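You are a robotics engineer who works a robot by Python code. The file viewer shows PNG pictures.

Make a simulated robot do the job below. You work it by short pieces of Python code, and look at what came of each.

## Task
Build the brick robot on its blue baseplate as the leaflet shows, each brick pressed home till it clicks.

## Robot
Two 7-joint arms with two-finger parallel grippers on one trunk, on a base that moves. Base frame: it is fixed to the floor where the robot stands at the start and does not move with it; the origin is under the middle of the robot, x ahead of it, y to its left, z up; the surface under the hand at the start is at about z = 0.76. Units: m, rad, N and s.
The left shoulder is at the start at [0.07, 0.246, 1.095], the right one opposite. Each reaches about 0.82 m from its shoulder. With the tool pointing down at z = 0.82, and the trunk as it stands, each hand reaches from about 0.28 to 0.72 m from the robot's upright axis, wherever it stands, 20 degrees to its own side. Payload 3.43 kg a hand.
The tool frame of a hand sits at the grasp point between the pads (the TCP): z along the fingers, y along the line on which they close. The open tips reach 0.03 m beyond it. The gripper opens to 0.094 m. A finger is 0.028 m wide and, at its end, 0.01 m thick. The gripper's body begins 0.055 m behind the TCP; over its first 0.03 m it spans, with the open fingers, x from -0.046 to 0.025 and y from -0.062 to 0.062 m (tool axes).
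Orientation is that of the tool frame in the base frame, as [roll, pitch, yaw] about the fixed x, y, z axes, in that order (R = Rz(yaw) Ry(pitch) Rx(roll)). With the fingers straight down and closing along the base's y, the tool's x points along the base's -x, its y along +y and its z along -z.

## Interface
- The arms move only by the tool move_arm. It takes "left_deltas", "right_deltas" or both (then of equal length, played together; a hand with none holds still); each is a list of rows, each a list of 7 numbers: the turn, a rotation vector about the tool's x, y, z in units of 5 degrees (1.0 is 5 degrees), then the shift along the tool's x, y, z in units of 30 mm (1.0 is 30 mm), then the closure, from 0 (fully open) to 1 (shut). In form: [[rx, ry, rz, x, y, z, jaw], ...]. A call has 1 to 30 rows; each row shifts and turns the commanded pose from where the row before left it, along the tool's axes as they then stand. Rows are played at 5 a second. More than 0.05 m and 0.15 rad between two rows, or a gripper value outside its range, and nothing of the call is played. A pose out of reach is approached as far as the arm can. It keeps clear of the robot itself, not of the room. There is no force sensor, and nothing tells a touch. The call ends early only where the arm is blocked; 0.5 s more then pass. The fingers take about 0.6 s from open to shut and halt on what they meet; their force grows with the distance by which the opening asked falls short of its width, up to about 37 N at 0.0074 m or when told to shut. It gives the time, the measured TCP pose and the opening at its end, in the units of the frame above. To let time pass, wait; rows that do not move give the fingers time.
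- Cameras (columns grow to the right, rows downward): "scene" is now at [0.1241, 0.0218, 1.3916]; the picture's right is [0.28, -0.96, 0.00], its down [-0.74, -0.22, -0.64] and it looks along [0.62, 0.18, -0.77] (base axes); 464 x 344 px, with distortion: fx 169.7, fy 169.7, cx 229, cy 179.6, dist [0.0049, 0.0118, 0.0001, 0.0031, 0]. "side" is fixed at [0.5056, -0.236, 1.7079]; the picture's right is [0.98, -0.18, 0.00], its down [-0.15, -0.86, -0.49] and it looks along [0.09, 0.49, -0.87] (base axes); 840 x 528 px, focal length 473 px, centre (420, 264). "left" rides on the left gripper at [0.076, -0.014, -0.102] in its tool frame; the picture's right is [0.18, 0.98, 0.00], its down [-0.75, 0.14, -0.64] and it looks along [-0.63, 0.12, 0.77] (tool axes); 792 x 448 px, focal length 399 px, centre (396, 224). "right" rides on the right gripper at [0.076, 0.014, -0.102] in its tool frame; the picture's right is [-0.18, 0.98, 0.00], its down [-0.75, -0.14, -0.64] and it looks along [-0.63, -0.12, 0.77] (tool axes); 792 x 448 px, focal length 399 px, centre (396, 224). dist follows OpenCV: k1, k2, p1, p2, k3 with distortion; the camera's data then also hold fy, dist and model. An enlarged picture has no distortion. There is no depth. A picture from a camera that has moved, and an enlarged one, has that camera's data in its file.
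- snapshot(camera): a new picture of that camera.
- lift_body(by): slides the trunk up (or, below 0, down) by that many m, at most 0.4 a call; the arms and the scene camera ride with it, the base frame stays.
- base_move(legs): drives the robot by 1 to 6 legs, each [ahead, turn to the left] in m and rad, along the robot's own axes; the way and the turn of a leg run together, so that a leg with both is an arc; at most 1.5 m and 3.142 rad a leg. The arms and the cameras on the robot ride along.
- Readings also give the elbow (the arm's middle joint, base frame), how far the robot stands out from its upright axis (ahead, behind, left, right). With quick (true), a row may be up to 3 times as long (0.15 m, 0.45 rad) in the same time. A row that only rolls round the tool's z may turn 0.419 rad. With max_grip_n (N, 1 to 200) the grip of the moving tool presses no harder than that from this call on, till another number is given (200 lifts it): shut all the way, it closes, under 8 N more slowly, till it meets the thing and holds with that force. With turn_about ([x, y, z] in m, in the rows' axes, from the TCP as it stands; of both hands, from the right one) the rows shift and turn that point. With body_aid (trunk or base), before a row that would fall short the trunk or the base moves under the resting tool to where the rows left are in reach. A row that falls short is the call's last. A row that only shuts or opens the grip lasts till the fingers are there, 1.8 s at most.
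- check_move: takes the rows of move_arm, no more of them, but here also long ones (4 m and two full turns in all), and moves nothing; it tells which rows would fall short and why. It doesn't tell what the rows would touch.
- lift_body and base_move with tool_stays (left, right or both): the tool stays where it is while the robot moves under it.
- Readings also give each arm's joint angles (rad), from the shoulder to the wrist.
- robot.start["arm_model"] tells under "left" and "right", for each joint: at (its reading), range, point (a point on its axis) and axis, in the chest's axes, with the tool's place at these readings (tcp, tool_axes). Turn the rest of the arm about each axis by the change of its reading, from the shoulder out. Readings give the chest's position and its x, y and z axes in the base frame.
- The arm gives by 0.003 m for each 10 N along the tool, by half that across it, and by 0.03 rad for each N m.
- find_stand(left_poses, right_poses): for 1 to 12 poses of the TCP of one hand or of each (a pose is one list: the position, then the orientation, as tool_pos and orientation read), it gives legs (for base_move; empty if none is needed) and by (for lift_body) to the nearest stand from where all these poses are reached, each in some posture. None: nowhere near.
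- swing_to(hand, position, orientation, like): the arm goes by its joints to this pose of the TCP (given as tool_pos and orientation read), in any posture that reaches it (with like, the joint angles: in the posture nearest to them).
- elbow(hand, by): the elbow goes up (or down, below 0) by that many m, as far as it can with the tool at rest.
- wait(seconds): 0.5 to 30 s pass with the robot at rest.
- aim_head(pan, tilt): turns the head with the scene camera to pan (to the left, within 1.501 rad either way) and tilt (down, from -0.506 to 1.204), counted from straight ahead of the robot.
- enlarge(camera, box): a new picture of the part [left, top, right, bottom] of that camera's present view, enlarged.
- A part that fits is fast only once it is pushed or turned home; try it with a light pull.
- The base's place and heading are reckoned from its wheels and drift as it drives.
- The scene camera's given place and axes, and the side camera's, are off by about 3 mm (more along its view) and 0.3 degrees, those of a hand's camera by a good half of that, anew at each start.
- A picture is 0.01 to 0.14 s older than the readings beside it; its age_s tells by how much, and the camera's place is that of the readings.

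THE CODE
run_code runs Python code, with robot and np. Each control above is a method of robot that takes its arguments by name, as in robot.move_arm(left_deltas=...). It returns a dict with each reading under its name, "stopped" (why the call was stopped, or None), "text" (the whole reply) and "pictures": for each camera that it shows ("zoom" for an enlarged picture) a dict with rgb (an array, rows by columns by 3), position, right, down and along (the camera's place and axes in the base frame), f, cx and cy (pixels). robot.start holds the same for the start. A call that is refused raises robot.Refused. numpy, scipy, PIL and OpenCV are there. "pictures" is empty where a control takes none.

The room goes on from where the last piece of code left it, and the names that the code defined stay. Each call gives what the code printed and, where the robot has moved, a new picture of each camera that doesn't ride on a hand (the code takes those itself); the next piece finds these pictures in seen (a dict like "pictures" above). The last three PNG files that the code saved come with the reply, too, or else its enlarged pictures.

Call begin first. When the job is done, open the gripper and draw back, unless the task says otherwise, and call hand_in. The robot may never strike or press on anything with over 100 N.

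Request:
begin()

```text
The code runs in /workdir/runs/start0.
t: 0.0
left_tool_pos: [0.4464, 0.3811, 1.071]
left_orientation: [-3.141, -0.001, -3.141]
left_grip_width: 0.0942
left_joint angles: [2.93, -0.024, -0.4, 1.813, 0.496, -1.353, -0.052]
left_elbow: [0.1536, 0.2534, 1.3733]
right_tool_pos: [0.4791, -0.0992, 1.0811]
right_orientation: [3.142, 0.001, 3.141]
right_grip_width: 0.0941
right_joint angles: [2.456, 0.443, 0.976, 1.646, 1.813, 1.728, -2.768]
right_elbow: [0.2567, -0.3498, 1.2913]
trunk travel left (down, up): [-0.675, 0.165]
robot x, y, heading: [0.0009, 0.0044, 0.004]
stands out: [0.532, 0.272, 0.443, 0.425]
chest position: [0.0006, 0.0004, 1.0952]
chest axes: [[1.0, 0.0, -0.0001], [0.0, 1.0, 0.0], [0.0001, 0.0, 1.0]]
head pan, tilt: [0.286, 0.873]
at 0 s; pictures: scene, side
```

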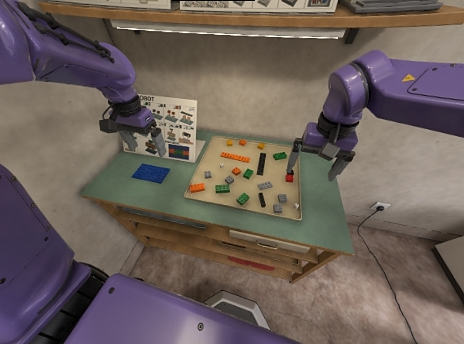

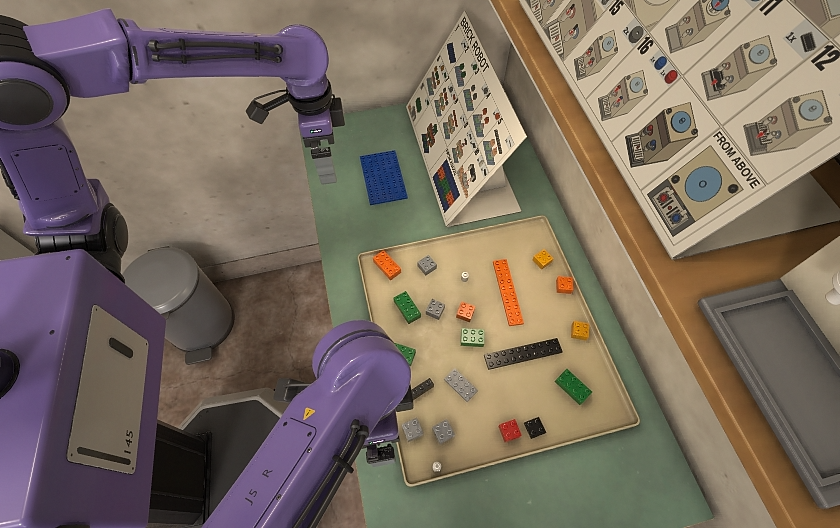

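```python
from PIL import Image
import os
print(os.getcwd())
print({k:v for k,v in robot.start.items() if k not in ('pictures','text')})
def save(p,name):
    Image.fromarray(p['rgb']).save(name)
r=robot.snapshot(camera='left'); save(r['pictures']['left'],'l.png')
r=robot.snapshot(camera='right'); save(r['pictures']['right'],'r.png')
r=robot.enlarge(camera='scene',box=[115,85,205,170]); save(r['pictures']['zoom'],'z.png')
print(r['text'])
```

```text
/workdir/runs/start0
{'stopped': None, 't': 0.0, 'left_tool_pos': [0.4464, 0.3811, 1.071], 'left_orientation': [-3.141, -0.001, -3.141], 'left_grip_width': 0.0942, 'left_joint angles': [2.93, -0.024, -0.4, 1.813, 0.496, -1.353, -0.052], 'left_elbow': [0.1536, 0.2534, 1.3733], 'right_tool_pos': [0.4791, -0.0992, 1.0811], 'right_orientation': [3.142, 0.001, 3.141], 'right_grip_width': 0.0941, 'right_joint angles': [2.456, 0.443, 0.976, 1.646, 1.813, 1.728, -2.768], 'right_elbow': [0.2567, -0.3498, 1.2913], 'trunk travel left (down, up)': [-0.675, 0.165], 'robot x, y, heading': [0.0009, 0.0044, 0.004], 'stands out': [0.532, 0.272, 0.443, 0.425], 'chest position': [0.0006, 0.0004, 1.0952], 'chest axes': [[1.0, 0.0, -0.0001], [0.0, 1.0, 0.0], [0.0001, 0.0, 1.0]], 'head pan, tilt': [0.286, 0.873], 'arm_model': {'left': {'at': [2.93058, -0.02426, -0.39933, 1.8127, 0.49532, -1.35193, -0.05288], 'range': [[-1.15192, 2.96706], [-0.40143, 2.56563], [-2.56563, 2.56563], [0.03491, 2.51327], [-2.86234, 2.86234], [-2.86234, 2.86234], [-3.00197, 3.00197]], 'point': [[0.0699, 0.177, 0.0001], [0.0699, 0.2462, 0.0001], [0.088, 0.2441, 0.085], [0.1572, 0.2507, 0.2777], [0.2581, 0.2938, 0.2604], [0.4461, 0.381, 0.1666], [0.4461, 0.381, 0.1116]], 'axis': [[0.0, -1.0, 0.0], [-0.9779, 0.0, 0.2093], [-0.2092, 0.0243, -0.9776], [-0.3755, 0.921, 0.1032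], [-0.8265, -0.3832, 0.4125], [0.0454, -0.8647, 0.5002], [-0.0006, 0.0, 1.0]], 'slides': [False, False, False, False, False, False, False], 'tcp': [0.4462, 0.381, -0.0234], 'tool_axes': [[-1.0, 0.0001, -0.0006], [0.0001, 1.0, 0.0], [0.0006, 0.0, -1.0]]}, 'right': {'at': [2.45655, 0.44349, 0.97477, 1.64637, 1.81287, 1.72718, -2.76739], 'range': [[-1.15192, 2.96706], [-0.40143, 2.56563], [-2.56563, 2.56563], [0.03491, 2.51327], [-2.86234, 2.86234], [-2.86234, 2.86234], [-3.00197, 3.00197]], 'point': [[0.0699, -0.1771, 0.0001], [0.0699, -0.2463, 0.0001], [0.1195, -0.2836, 0.0608], [0.2549, -0.3484, 0.2002], [0.339, -0.2762, 0.2065], [0.4787, -0.0993, 0.1764], [0.4788, -0.0992, 0.1214]], 'axis': [[0.0, -1.0, 0.0], [0.7744, 0.0, -0.6326], [0.5714, -0.4291, 0.6995], [-0.4886, 0.507, 0.7101], [0.6143, 0.7779, -0.1327], [-0.3151, 0.8065, -0.5003], [0.0009, 0.0002, -1.0]], 'slides': [False, False, False, False, False, False, False], 'tcp': [0.4789, -0.0992, -0.0136], 'tool_axes': [[-1.0, 0.0013, -0.0009], [0.0013, 1.0, 0.0002], [0.0009, 0.0002, -1.0]]}}}
4.10 times; it has an f, cx and cy of its own
at 0 s; pictures: l.png, r.png, z.png
```

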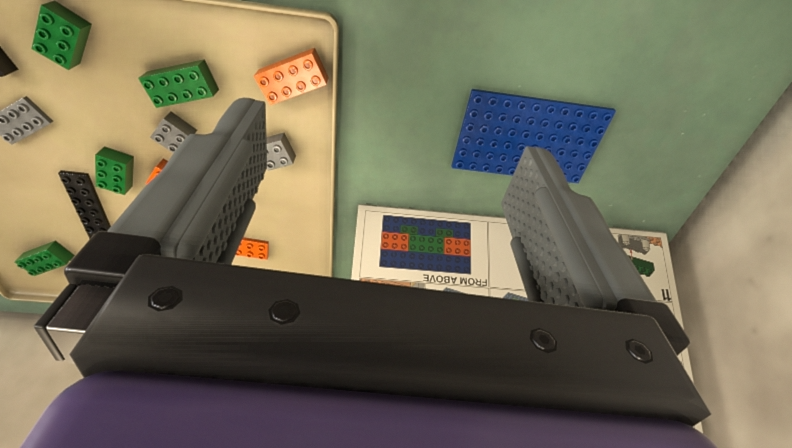

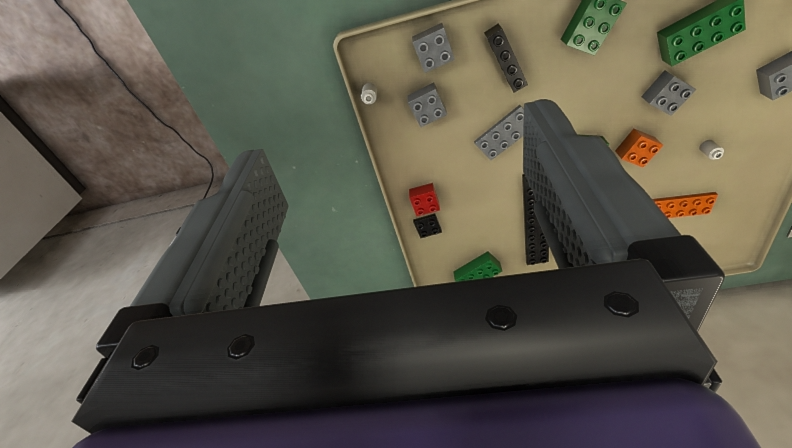

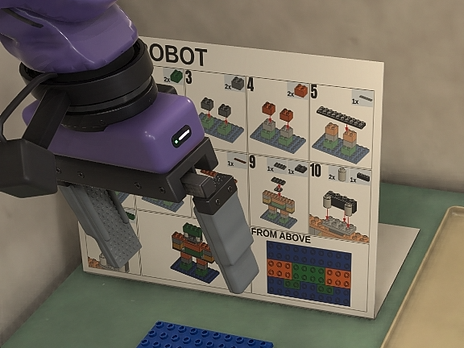

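```python
import cv2, time
from scipy.spatial.transform import Rotation as Rot
S={'last':robot.start}
def upd(r):
    if 'left_tool_pos' in r: S['last']=r
    return r
def pose(h):
    r=S['last']; return np.array(r[h+'_tool_pos'],float), Rot.from_euler('xyz',r[h+'_orientation']).as_matrix()
def Rdown(yaw=0.0):
    # yaw: turn about base z from the start pose (closing along y)
    return Rot.from_euler('z',yaw).as_matrix()@np.diag([-1.,1,-1])
def rows_between(p0,R0,p1,R1,jaw,step=0.03,astep=0.12,nmin=1):
    rv=Rot.from_matrix(R0.T@R1).as_rotvec()
    n=int(max(nmin,np.ceil(np.linalg.norm(p1-p0)/step),np.ceil(np.linalg.norm(rv)/astep)))
    rows=[];R=R0.copy()
    for i in range(n):
        d=R.T@((p1-p0)/n)
        rows.append(list(rv/n/np.radians(5))+list(d/0.03)+[jaw])
        R=R@Rot.from_rotvec(rv/n).as_matrix()
    return [[float(x) for x in r] for r in rows]
JAW={'left':0.0,'right':0.0}
def play(h,rows,**kw):
    r=None
    for i in range(0,len(rows),30):
        r=upd(robot.move_arm(**{h+'_deltas':rows[i:i+30]},**kw))
        if r['stopped']: print('STOPPED',r['stopped']); break
    return r
def goto(h,p,R=None,jaw=None,step=0.03,astep=0.12,**kw):
    p0,R0=pose(h)
    if R is None: R=R0
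    if jaw is not None: JAW[h]=jaw
    r=play(h,rows_between(p0,R0,np.array(p,float),R,JAW[h],step,astep),**kw)
    return r
def show(h):
    p,R=pose(h); r=S['last']
    print(h,np.round(p,4),np.round(r[h+'_orientation'],3),r[h+'_grip_width'],r[h+'_joint angles'],'t',r['t'])
def proj(pic,P):
    P=np.atleast_2d(P)-np.array(pic['position'])
    x=P@np.array(pic['right']);y=P@np.array(pic['down']);z=P@np.array(pic['along'])
    return np.stack([pic['cx']+pic['f']*x/z,pic['cy']+pic['f']*y/z],-1)
def ray(pic,u,v):
    d=np.array(pic['along'])+np.array(pic['right'])*(u-pic['cx'])/pic['f']+np.array(pic['down'])*(v-pic['cy'])/pic['f']
    return np.array(pic['position']),d/np.linalg.norm(d)
def onz(pic,u,v,z):
    o,d=ray(pic,u,v); return o+d*(z-o[2])/d[2]
def snap(c): return robot.snapshot(camera=c)['pictures'][c]
def zoom(c,box): return robot.enlarge(camera=c,box=[int(x) for x in box])['pictures']['zoom']
p=snap('left'); print({k:v for k,v in p.items() if k!='rgb'})
r=goto('left',[0.36,0.50,1.12]); print(r['text']); print(r.keys())
z=zoom('scene',[115,88,205,168]); save(z,'z.png'); print(z['rgb'].shape)
```

```text
{'position': array([0.3699, 0.3659, 1.1738]), 'right': array([-0.1853,  0.9827,  0.    ]), 'down': array([0.754 , 0.1422, 0.6413]), 'along': array([ 0.6302,  0.119 , -0.7673]), 'f': 399.4, 'cx': 396.0, 'cy': 224.0, 'age_s': 0.04}
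t: 1.9
left_tool_pos: [0.3599, 0.4997, 1.12]
left_orientation: [-3.139, 0.001, -3.141]
left_grip_width: 0.0942
left_joint angles: [2.896, -0.108, -0.89, 1.775, 0.724, -1.548, -0.485]
left_elbow: [0.1568, 0.2387, 1.3715]
right_tool_pos: [0.4791, -0.099, 1.081]
right_orientation: [3.142, 0.001, 3.141]
right_grip_width: 0.0941
right_joint angles: [2.456, 0.443, 0.974, 1.648, 1.813, 1.724, -2.766]
right_elbow: [0.2533, -0.3475, 1.2955]
left joints allow a turn about the tool's z of: [2.443, -3.316]
trunk travel left (down, up): [-0.675, 0.165]
robot x, y, heading: [0.0009, 0.0044, 0.004]
stands out: [0.533, 0.272, 0.562, 0.425]
chest position: [0.0007, 0.0002, 1.095]
chest axes: [[1.0, 0.0, -0.0001], [0.0, 1.0, -0.0001], [0.0001, 0.0001, 1.0]]
head pan, tilt: [0.286, 0.873]
dict_keys(['stopped', 'text', 't', 'left_tool_pos', 'left_orientation', 'left_grip_width', 'left_joint angles', 'left_elbow', 'right_tool_pos', 'right_orientation', 'right_grip_width', 'right_joint angles', 'right_elbow', "left joints allow a turn about the tool's z of", 'trunk travel left (down, up)', 'robot x, y, heading', 'stands out', 'chest position', 'chest axes', 'head pan, tilt', 'pictures'])
(348, 464, 3)
at 2 s; pictures: scene, side, z.png
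```

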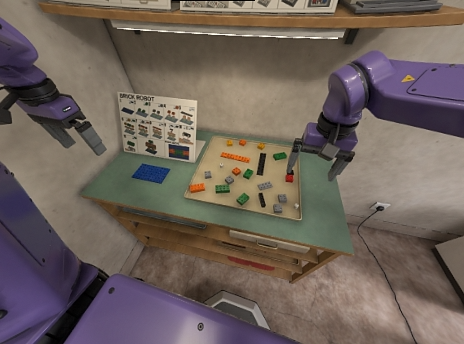

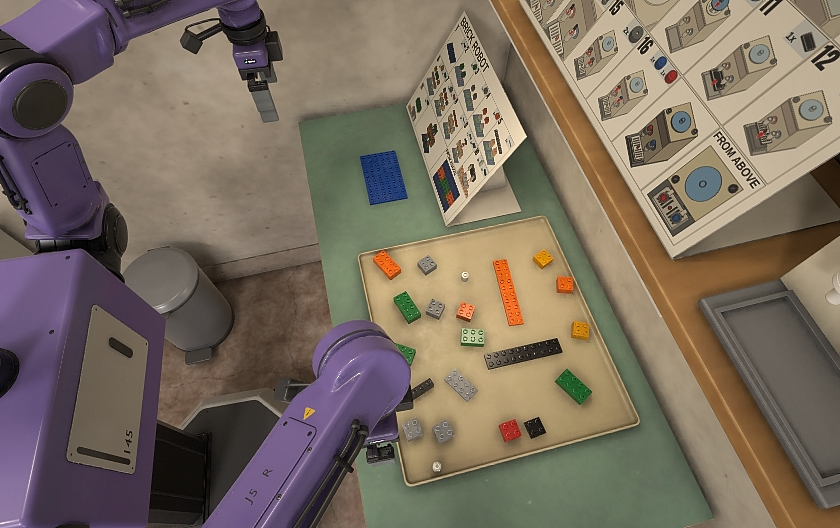

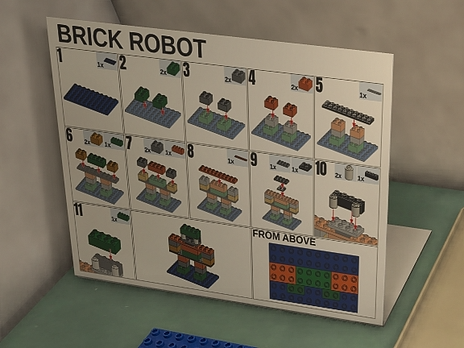

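```python
sd=seen['side']; print({k:v for k,v in sd.items() if k!='rgb'})
for n,uv in dict(lb=(407,107),rb=(447,226),p1=(360,156),p2=(395,150),p3=(408,197),p4=(370,206),t1=(358,253),t2=(546,215),t3=(640,424),t4=(408,487),c1=(299,121),c2=(711,520)).items():
    print(n,np.round(onz(sd,*uv,0.76),3))
def tri(obs):
    A=np.zeros((3,3));b=np.zeros(3)
    for pic,u,v in obs:
        o,d=ray(pic,u,v);M=np.eye(3)-np.outer(d,d);A+=M;b+=M@o
    P=np.linalg.solve(A,b)
    return P,[np.round(proj(pic,P)[0]-[u,v],1) for pic,u,v in obs]
print(tri([(sd,466,11),(z,47,17)]),tri([(sd,527,137),(z,392,57)]),tri([(sd,447,226),(z,383,325)]),tri([(sd,407,107),(z,73,274)]))
```

```text
{'position': array([ 0.5056, -0.236 ,  1.7079]), 'right': array([ 0.9841, -0.1776,  0.    ]), 'down': array([-0.1545, -0.8562, -0.4931]), 'along': array([ 0.0876,  0.4852, -0.87  ]), 'f': 472.8, 'cx': 420.0, 'cy': 264.0, 'age_s': 0.024}
lb [0.656 0.803 0.76 ]
rb [0.684 0.385 0.76 ]
p1 [0.503 0.644 0.76 ]
p2 [0.597 0.649 0.76 ]
p3 [0.606 0.488 0.76 ]
p4 [0.509 0.477 0.76 ]
t1 [0.464 0.347 0.76 ]
t2 [0.929 0.374 0.76 ]
t3 [ 0.957 -0.133  0.76 ]
t4 [ 0.497 -0.162  0.76 ]
c1 [0.351 0.802 0.76 ]
c2 [ 1.014 -0.309  0.76 ]
(array([0.80343358, 0.79780333, 1.02878864]), [array([0.3, 0.9]), array([-1.9, -1.5])]) (array([0.83078026, 0.38653157, 1.02520905]), [array([0.1, 0.9]), array([-1.2, -1.2])]) (array([0.68080063, 0.37310282, 0.77453531]), [array([0. , 0.8]), array([-1.2, -1. ])]) (array([0.65329637, 0.78573296, 0.77533143]), [array([0.1, 0.2]), array([-0.4, -0.3])])
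at 2 s; pictures: none, as the robot has not moved
```

```python
Rt=Rot.from_euler('y',-np.radians(40)).as_matrix()@Rdown(0)
print(Rt)
r=goto('left',[0.47,0.54,1.08],Rt); show('left')
p=snap('left'); Image.fromarray(p['rgb'][::-1,::-1]).save('l.png')
```

```text
[[-0.76604444  0.          0.64278761]
 [ 0.          1.          0.        ]
 [-0.64278761  0.         -0.76604444]]
left [0.4694 0.5396 1.0811] [3.137 0.693 3.137] 0.0942 [2.768, 0.009, -0.944, 1.847, 1.421, -1.04, -1.262] t 3.7
at 4 s; pictures: scene, side, l.png
```

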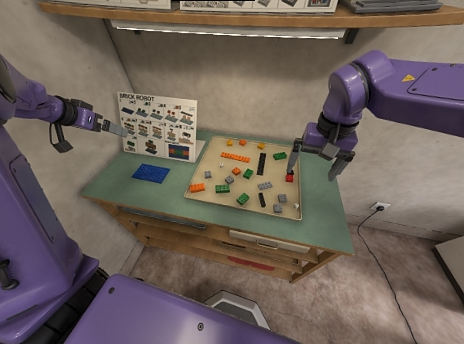

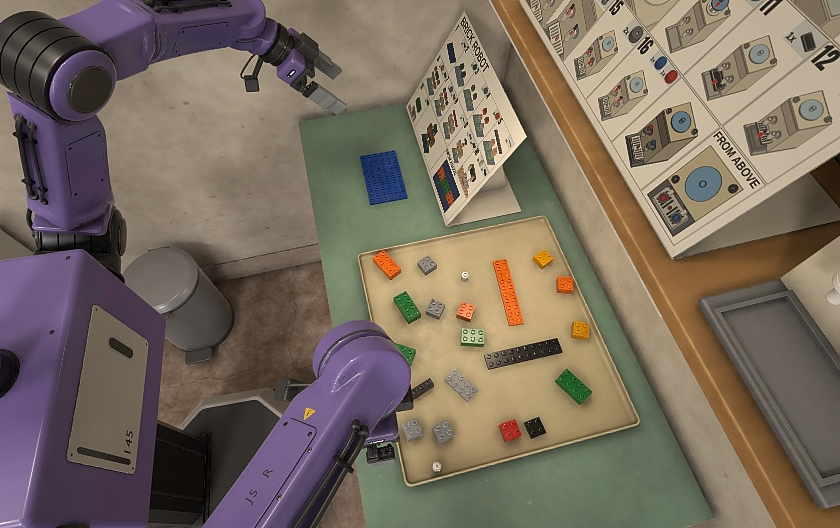

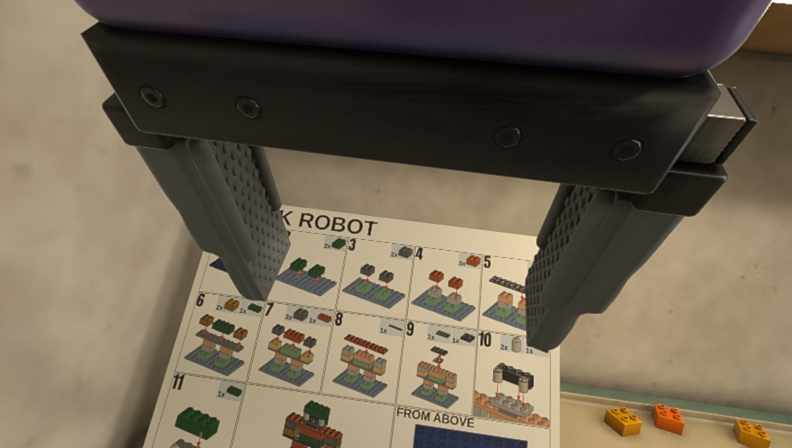

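```python
def zflip(cam,box,name,scale=1):
    # box in flipped picture
    l,t,r_,b=box
    z=zoom(cam,[792-r_,448-b,792-l,448-t])
    im=Image.fromarray(z['rgb'][::-1,::-1])
    if scale!=1: im=im.resize((int(im.width*scale),int(im.height*scale)),Image.LANCZOS)
    im.save(name); return z
zflip('left',[270,228,420,318],'a.png',1.5)
zflip('left',[395,240,545,330],'b.png',1.5)
zflip('left',[175,285,340,392],'c.png',1.5)
```

```text
at 4 s; pictures: a.png, b.png, c.png
```

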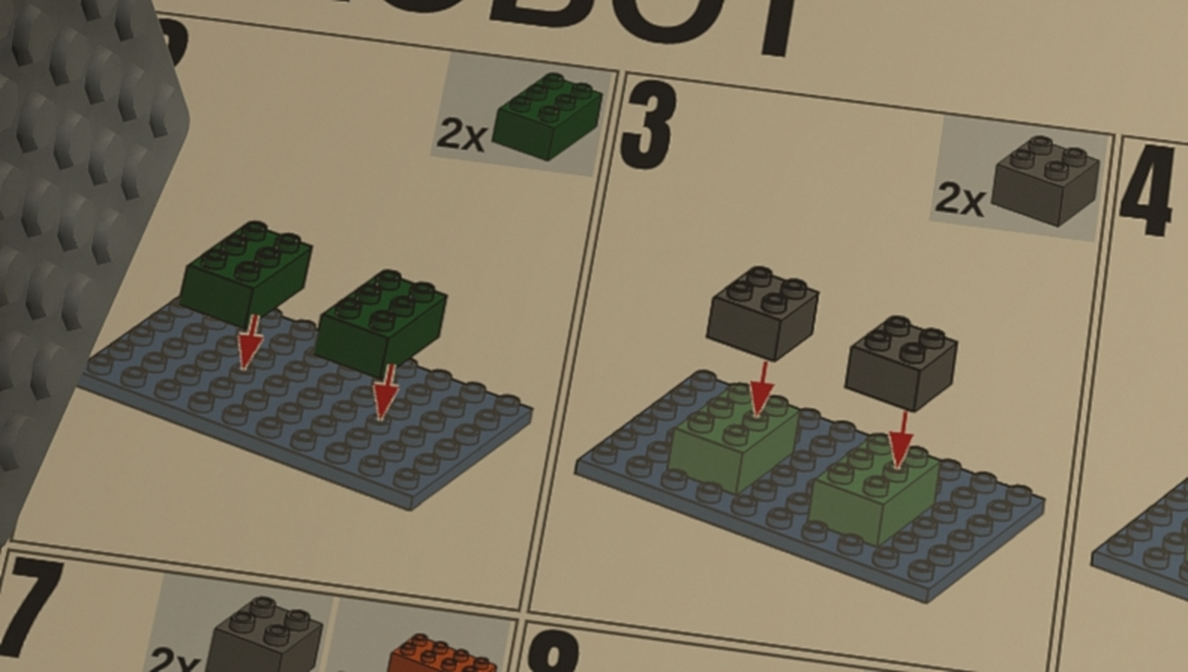

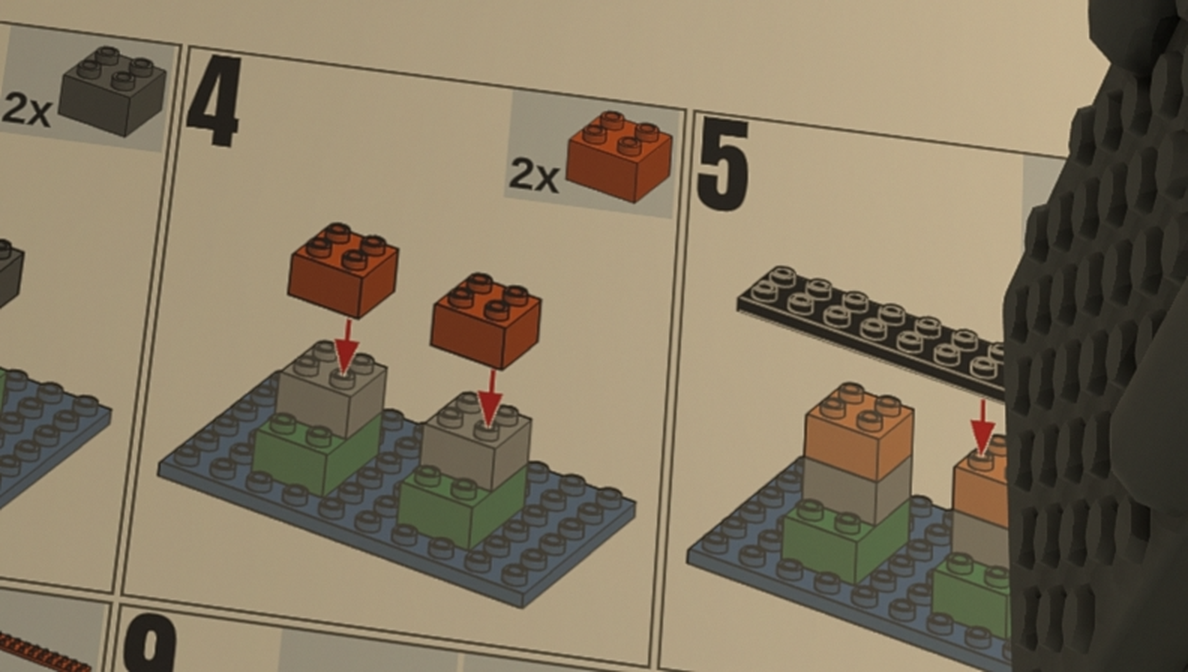

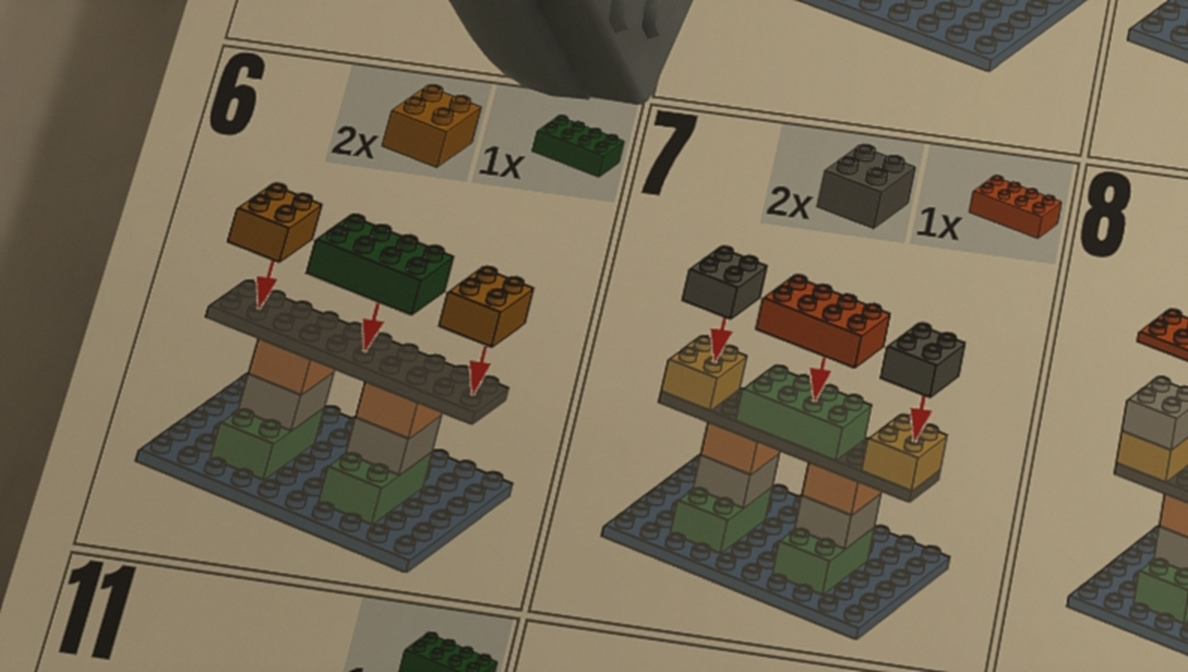

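```python
Rt=Rot.from_euler('y',-np.radians(45)).as_matrix()@Rdown(0)
r=goto('left',[0.50,0.54,1.02],Rt); show('left')
p=snap('left'); Image.fromarray(p['rgb'][::-1,::-1]).save('l.png')
```

```text
left [0.5016 0.5396 1.0204] [-3.139  0.788 -3.135] 0.0942 [2.698, 0.143, -0.833, 1.864, 1.616, -0.862, -1.566] t 4.9
at 5 s; pictures: scene, side, l.png
```

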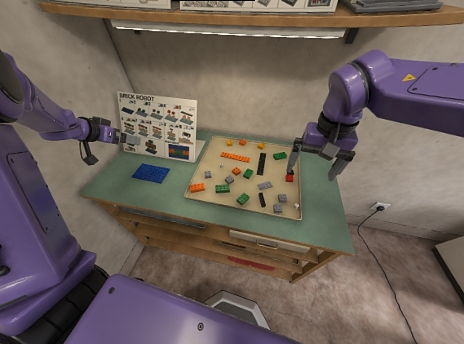

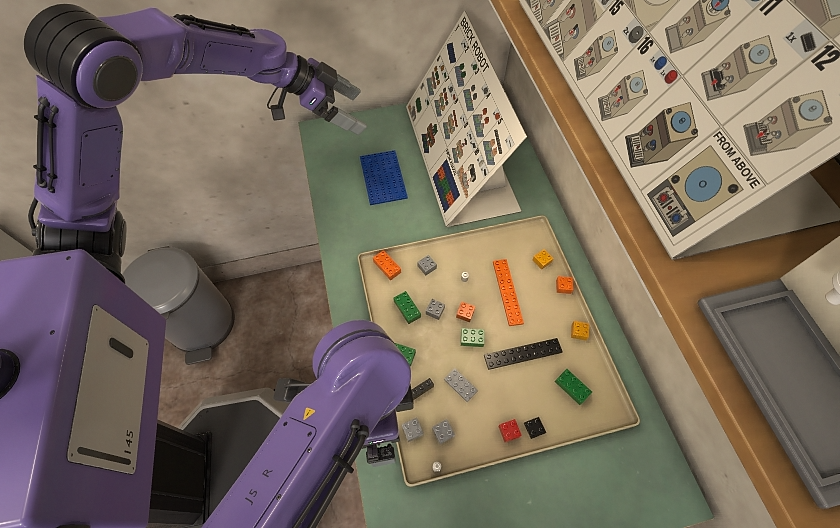

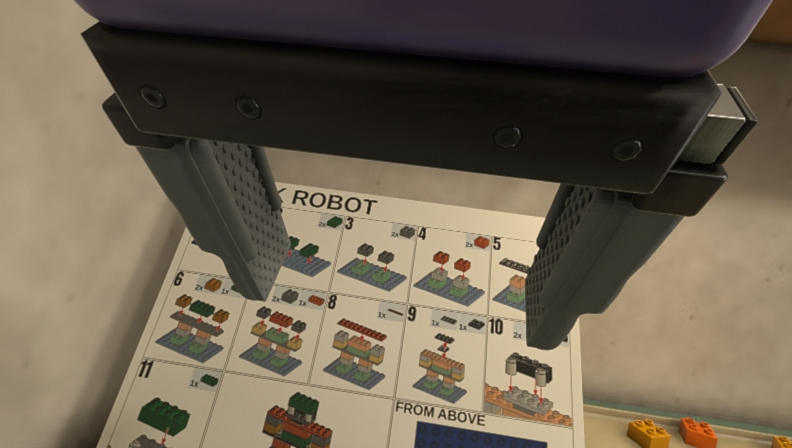

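```python
zflip('left',[225,280,410,400],'a.png',1.5)
zflip('left',[390,300,500,415],'b.png',2)
zflip('left',[470,315,585,435],'c.png',2)
```

```text
at 5 s; pictures: a.png, b.png, c.png
```

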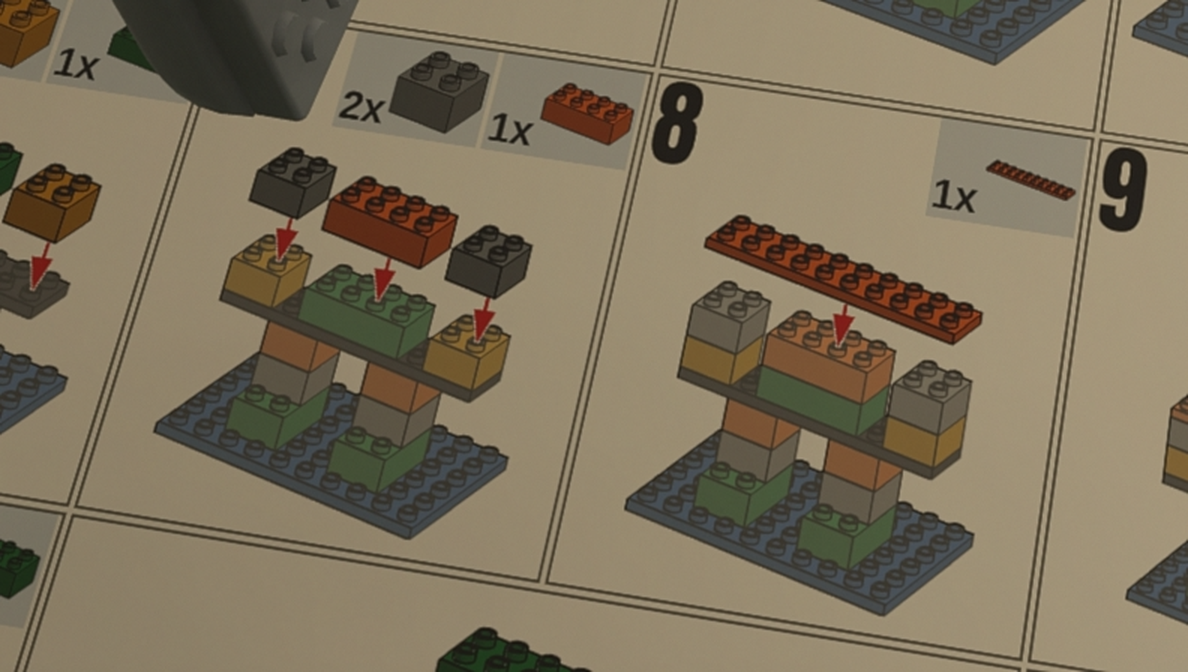

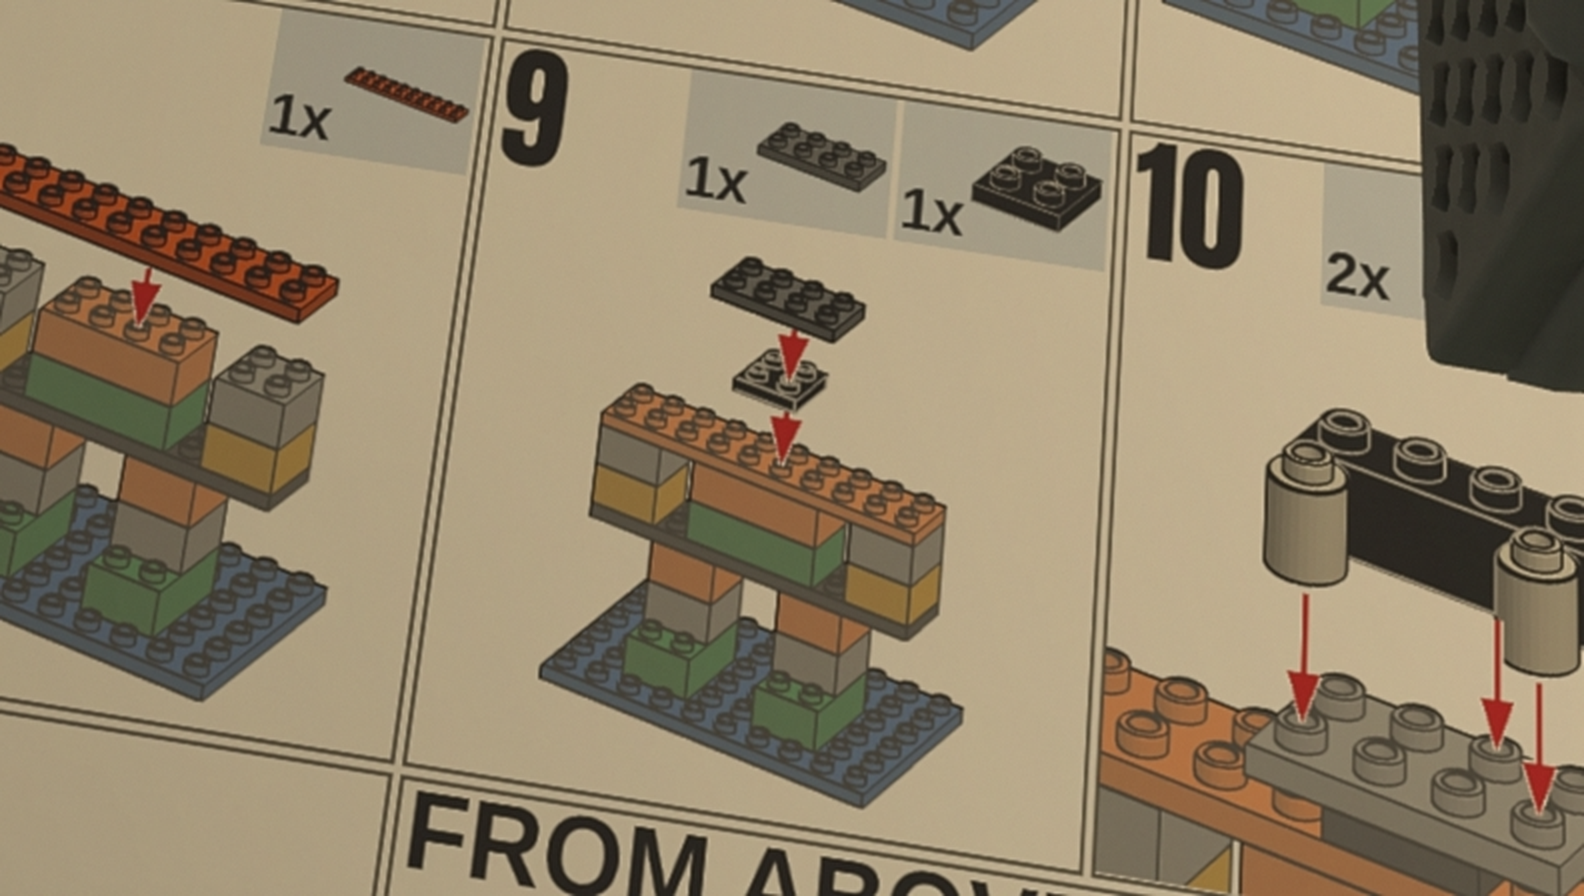

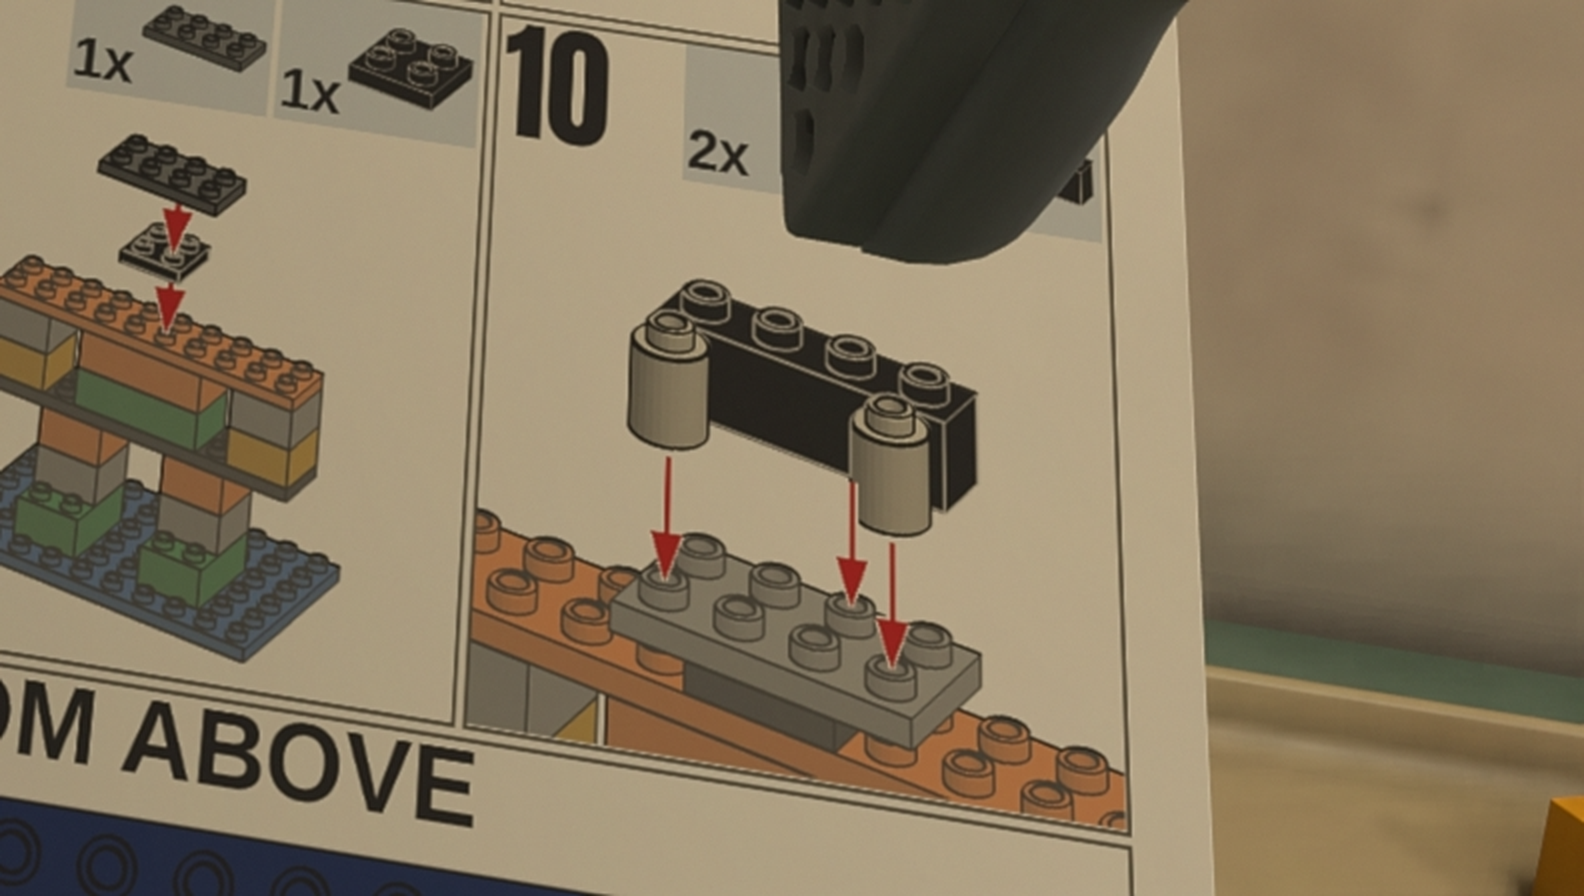

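```python
Rt=Rot.from_euler('y',-np.radians(22)).as_matrix()@Rdown(0)
r=goto('left',[0.49,0.50,0.99],Rt); show('left')
p=snap('left'); Image.fromarray(p['rgb'][::-1,::-1]).save('l.png')
```

```text
left [0.4894 0.5002 0.9889] [3.139 0.389 3.139] 0.0942 [2.512, -0.07, -0.848, 1.799, 1.314, -1.023, -1.051] t 6.3
at 6 s; pictures: scene, side, l.png
```

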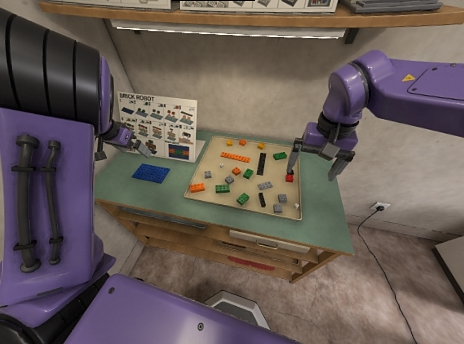

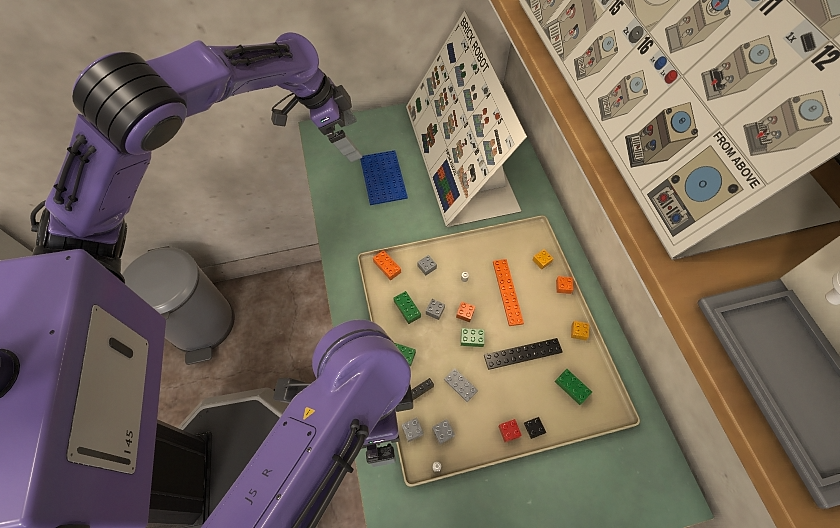

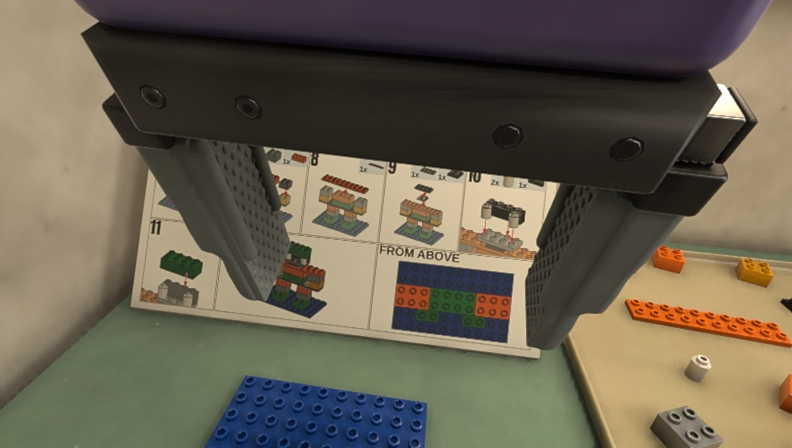

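```python
zflip('left',[370,240,540,355],'a.png',1.2)
zflip('left',[125,215,245,320],'b.png',1.5)
r=goto('left',[0.49,0.57,0.99]); show('left')
p=snap('left'); 
zflip('left',[290,225,460,335],'c.png',1.8)
```

```text
left [0.4899 0.5719 0.9895] [-3.139  0.389  3.138] 0.0942 [2.443, 0.119, -0.918, 1.587, 1.274, -1.105, -1.042] t 7.5
at 7 s; pictures: scene, side, a.png, b.png, c.png
```

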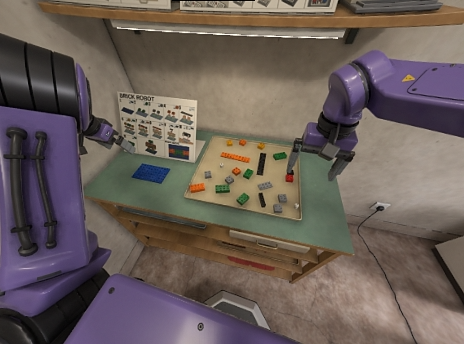

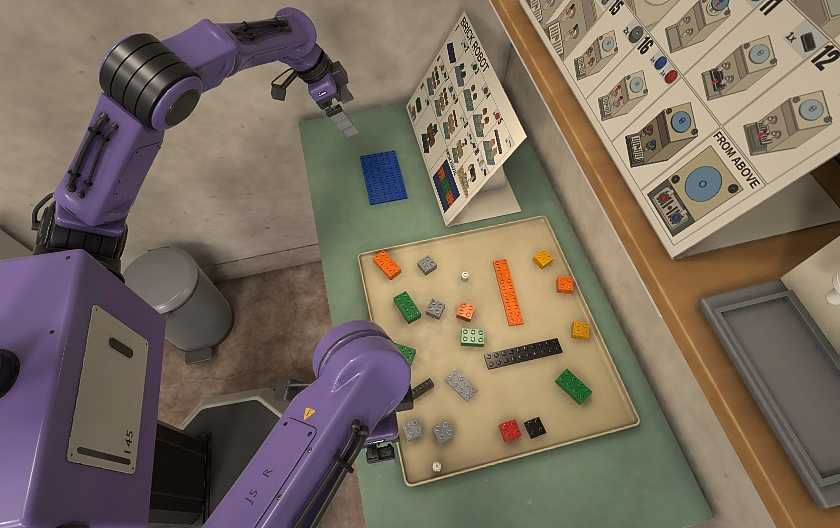

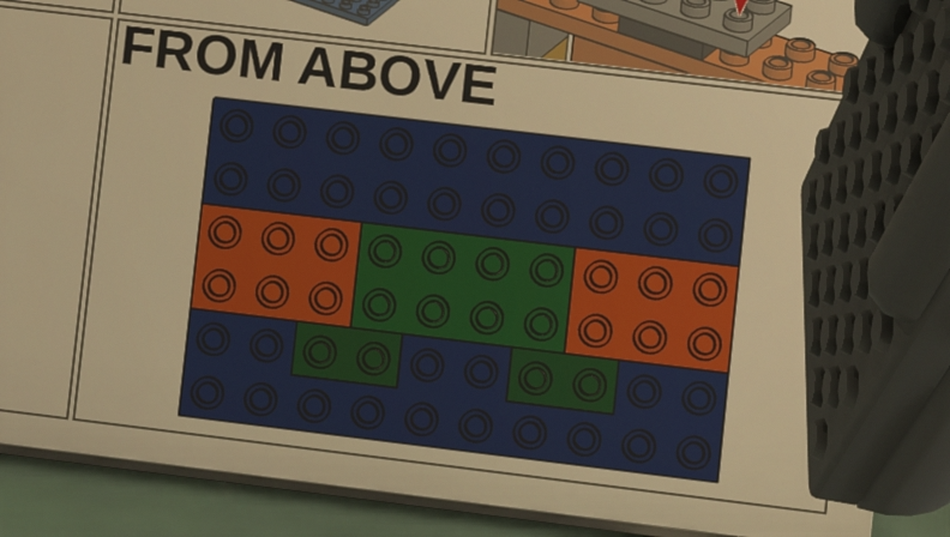

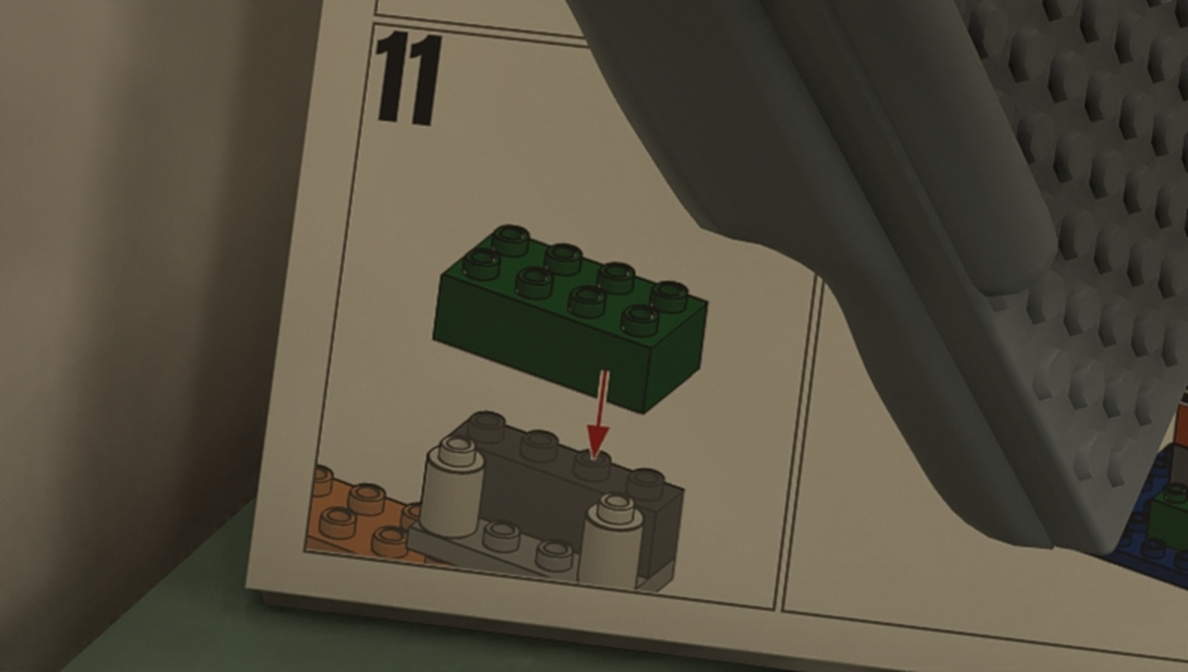

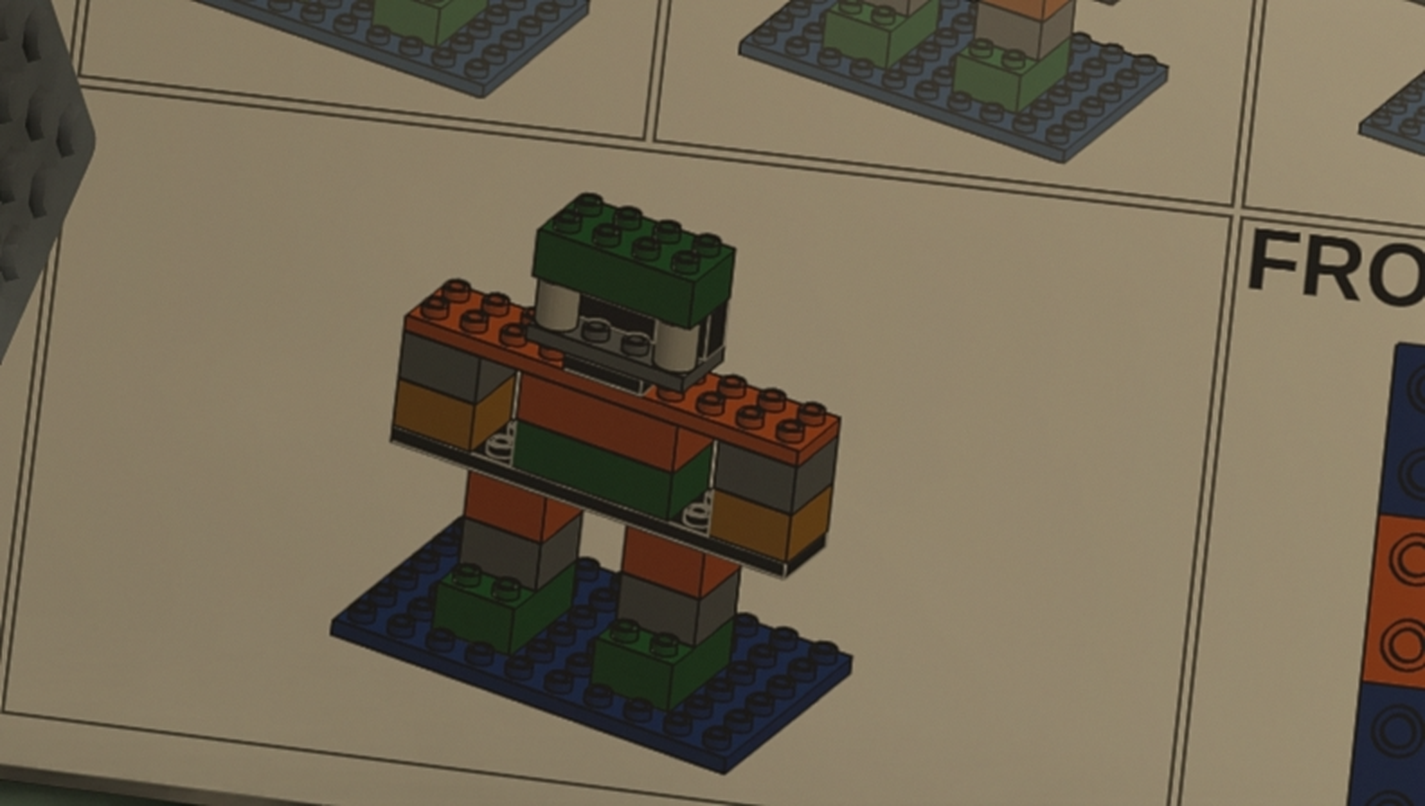

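```python
r=goto('left',[0.42,0.45,1.08],Rdown(0)); show('left')
r=goto('right',[0.33,-0.30,1.08]); show('right')
print(r['stands out'])
ims=[]
for pan,tilt in [(0,1.2),(-1.1,0.7),(1.2,0.7),(0.2,0.3)]:
    upd(robot.aim_head(pan=pan,tilt=tilt)); p=snap('scene'); ims.append(p); 
Image.fromarray(np.vstack([np.hstack([ims[0]['rgb'],ims[1]['rgb']]),np.hstack([ims[2]['rgb'],ims[3]['rgb']])])).resize((1392,1032),Image.LANCZOS).save('a.png')
upd(robot.aim_head(pan=0.286,tilt=0.873))
z=zoom('side',[345,205,655,495]); Image.fromarray(z['rgb']).resize((1680,1056),Image.LANCZOS).save('b.png'); ZT=z
```

```text
left [0.4205 0.4492 1.0794] [ 3.136  0.    -3.141] 0.0942 [2.611, -0.314, -0.941, 1.778, 1.082, -1.566, -0.538] t 9.4
right [ 0.3444 -0.2803  1.08  ] [3.139 0.006 3.136] 0.0941 [2.937, 1.255, 0.724, 2.25, 1.382, 2.161, -3.011] t 11.7
[0.479, 0.272, 0.511, 0.591]
at 20 s; pictures: scene, side, a.png, b.png
```

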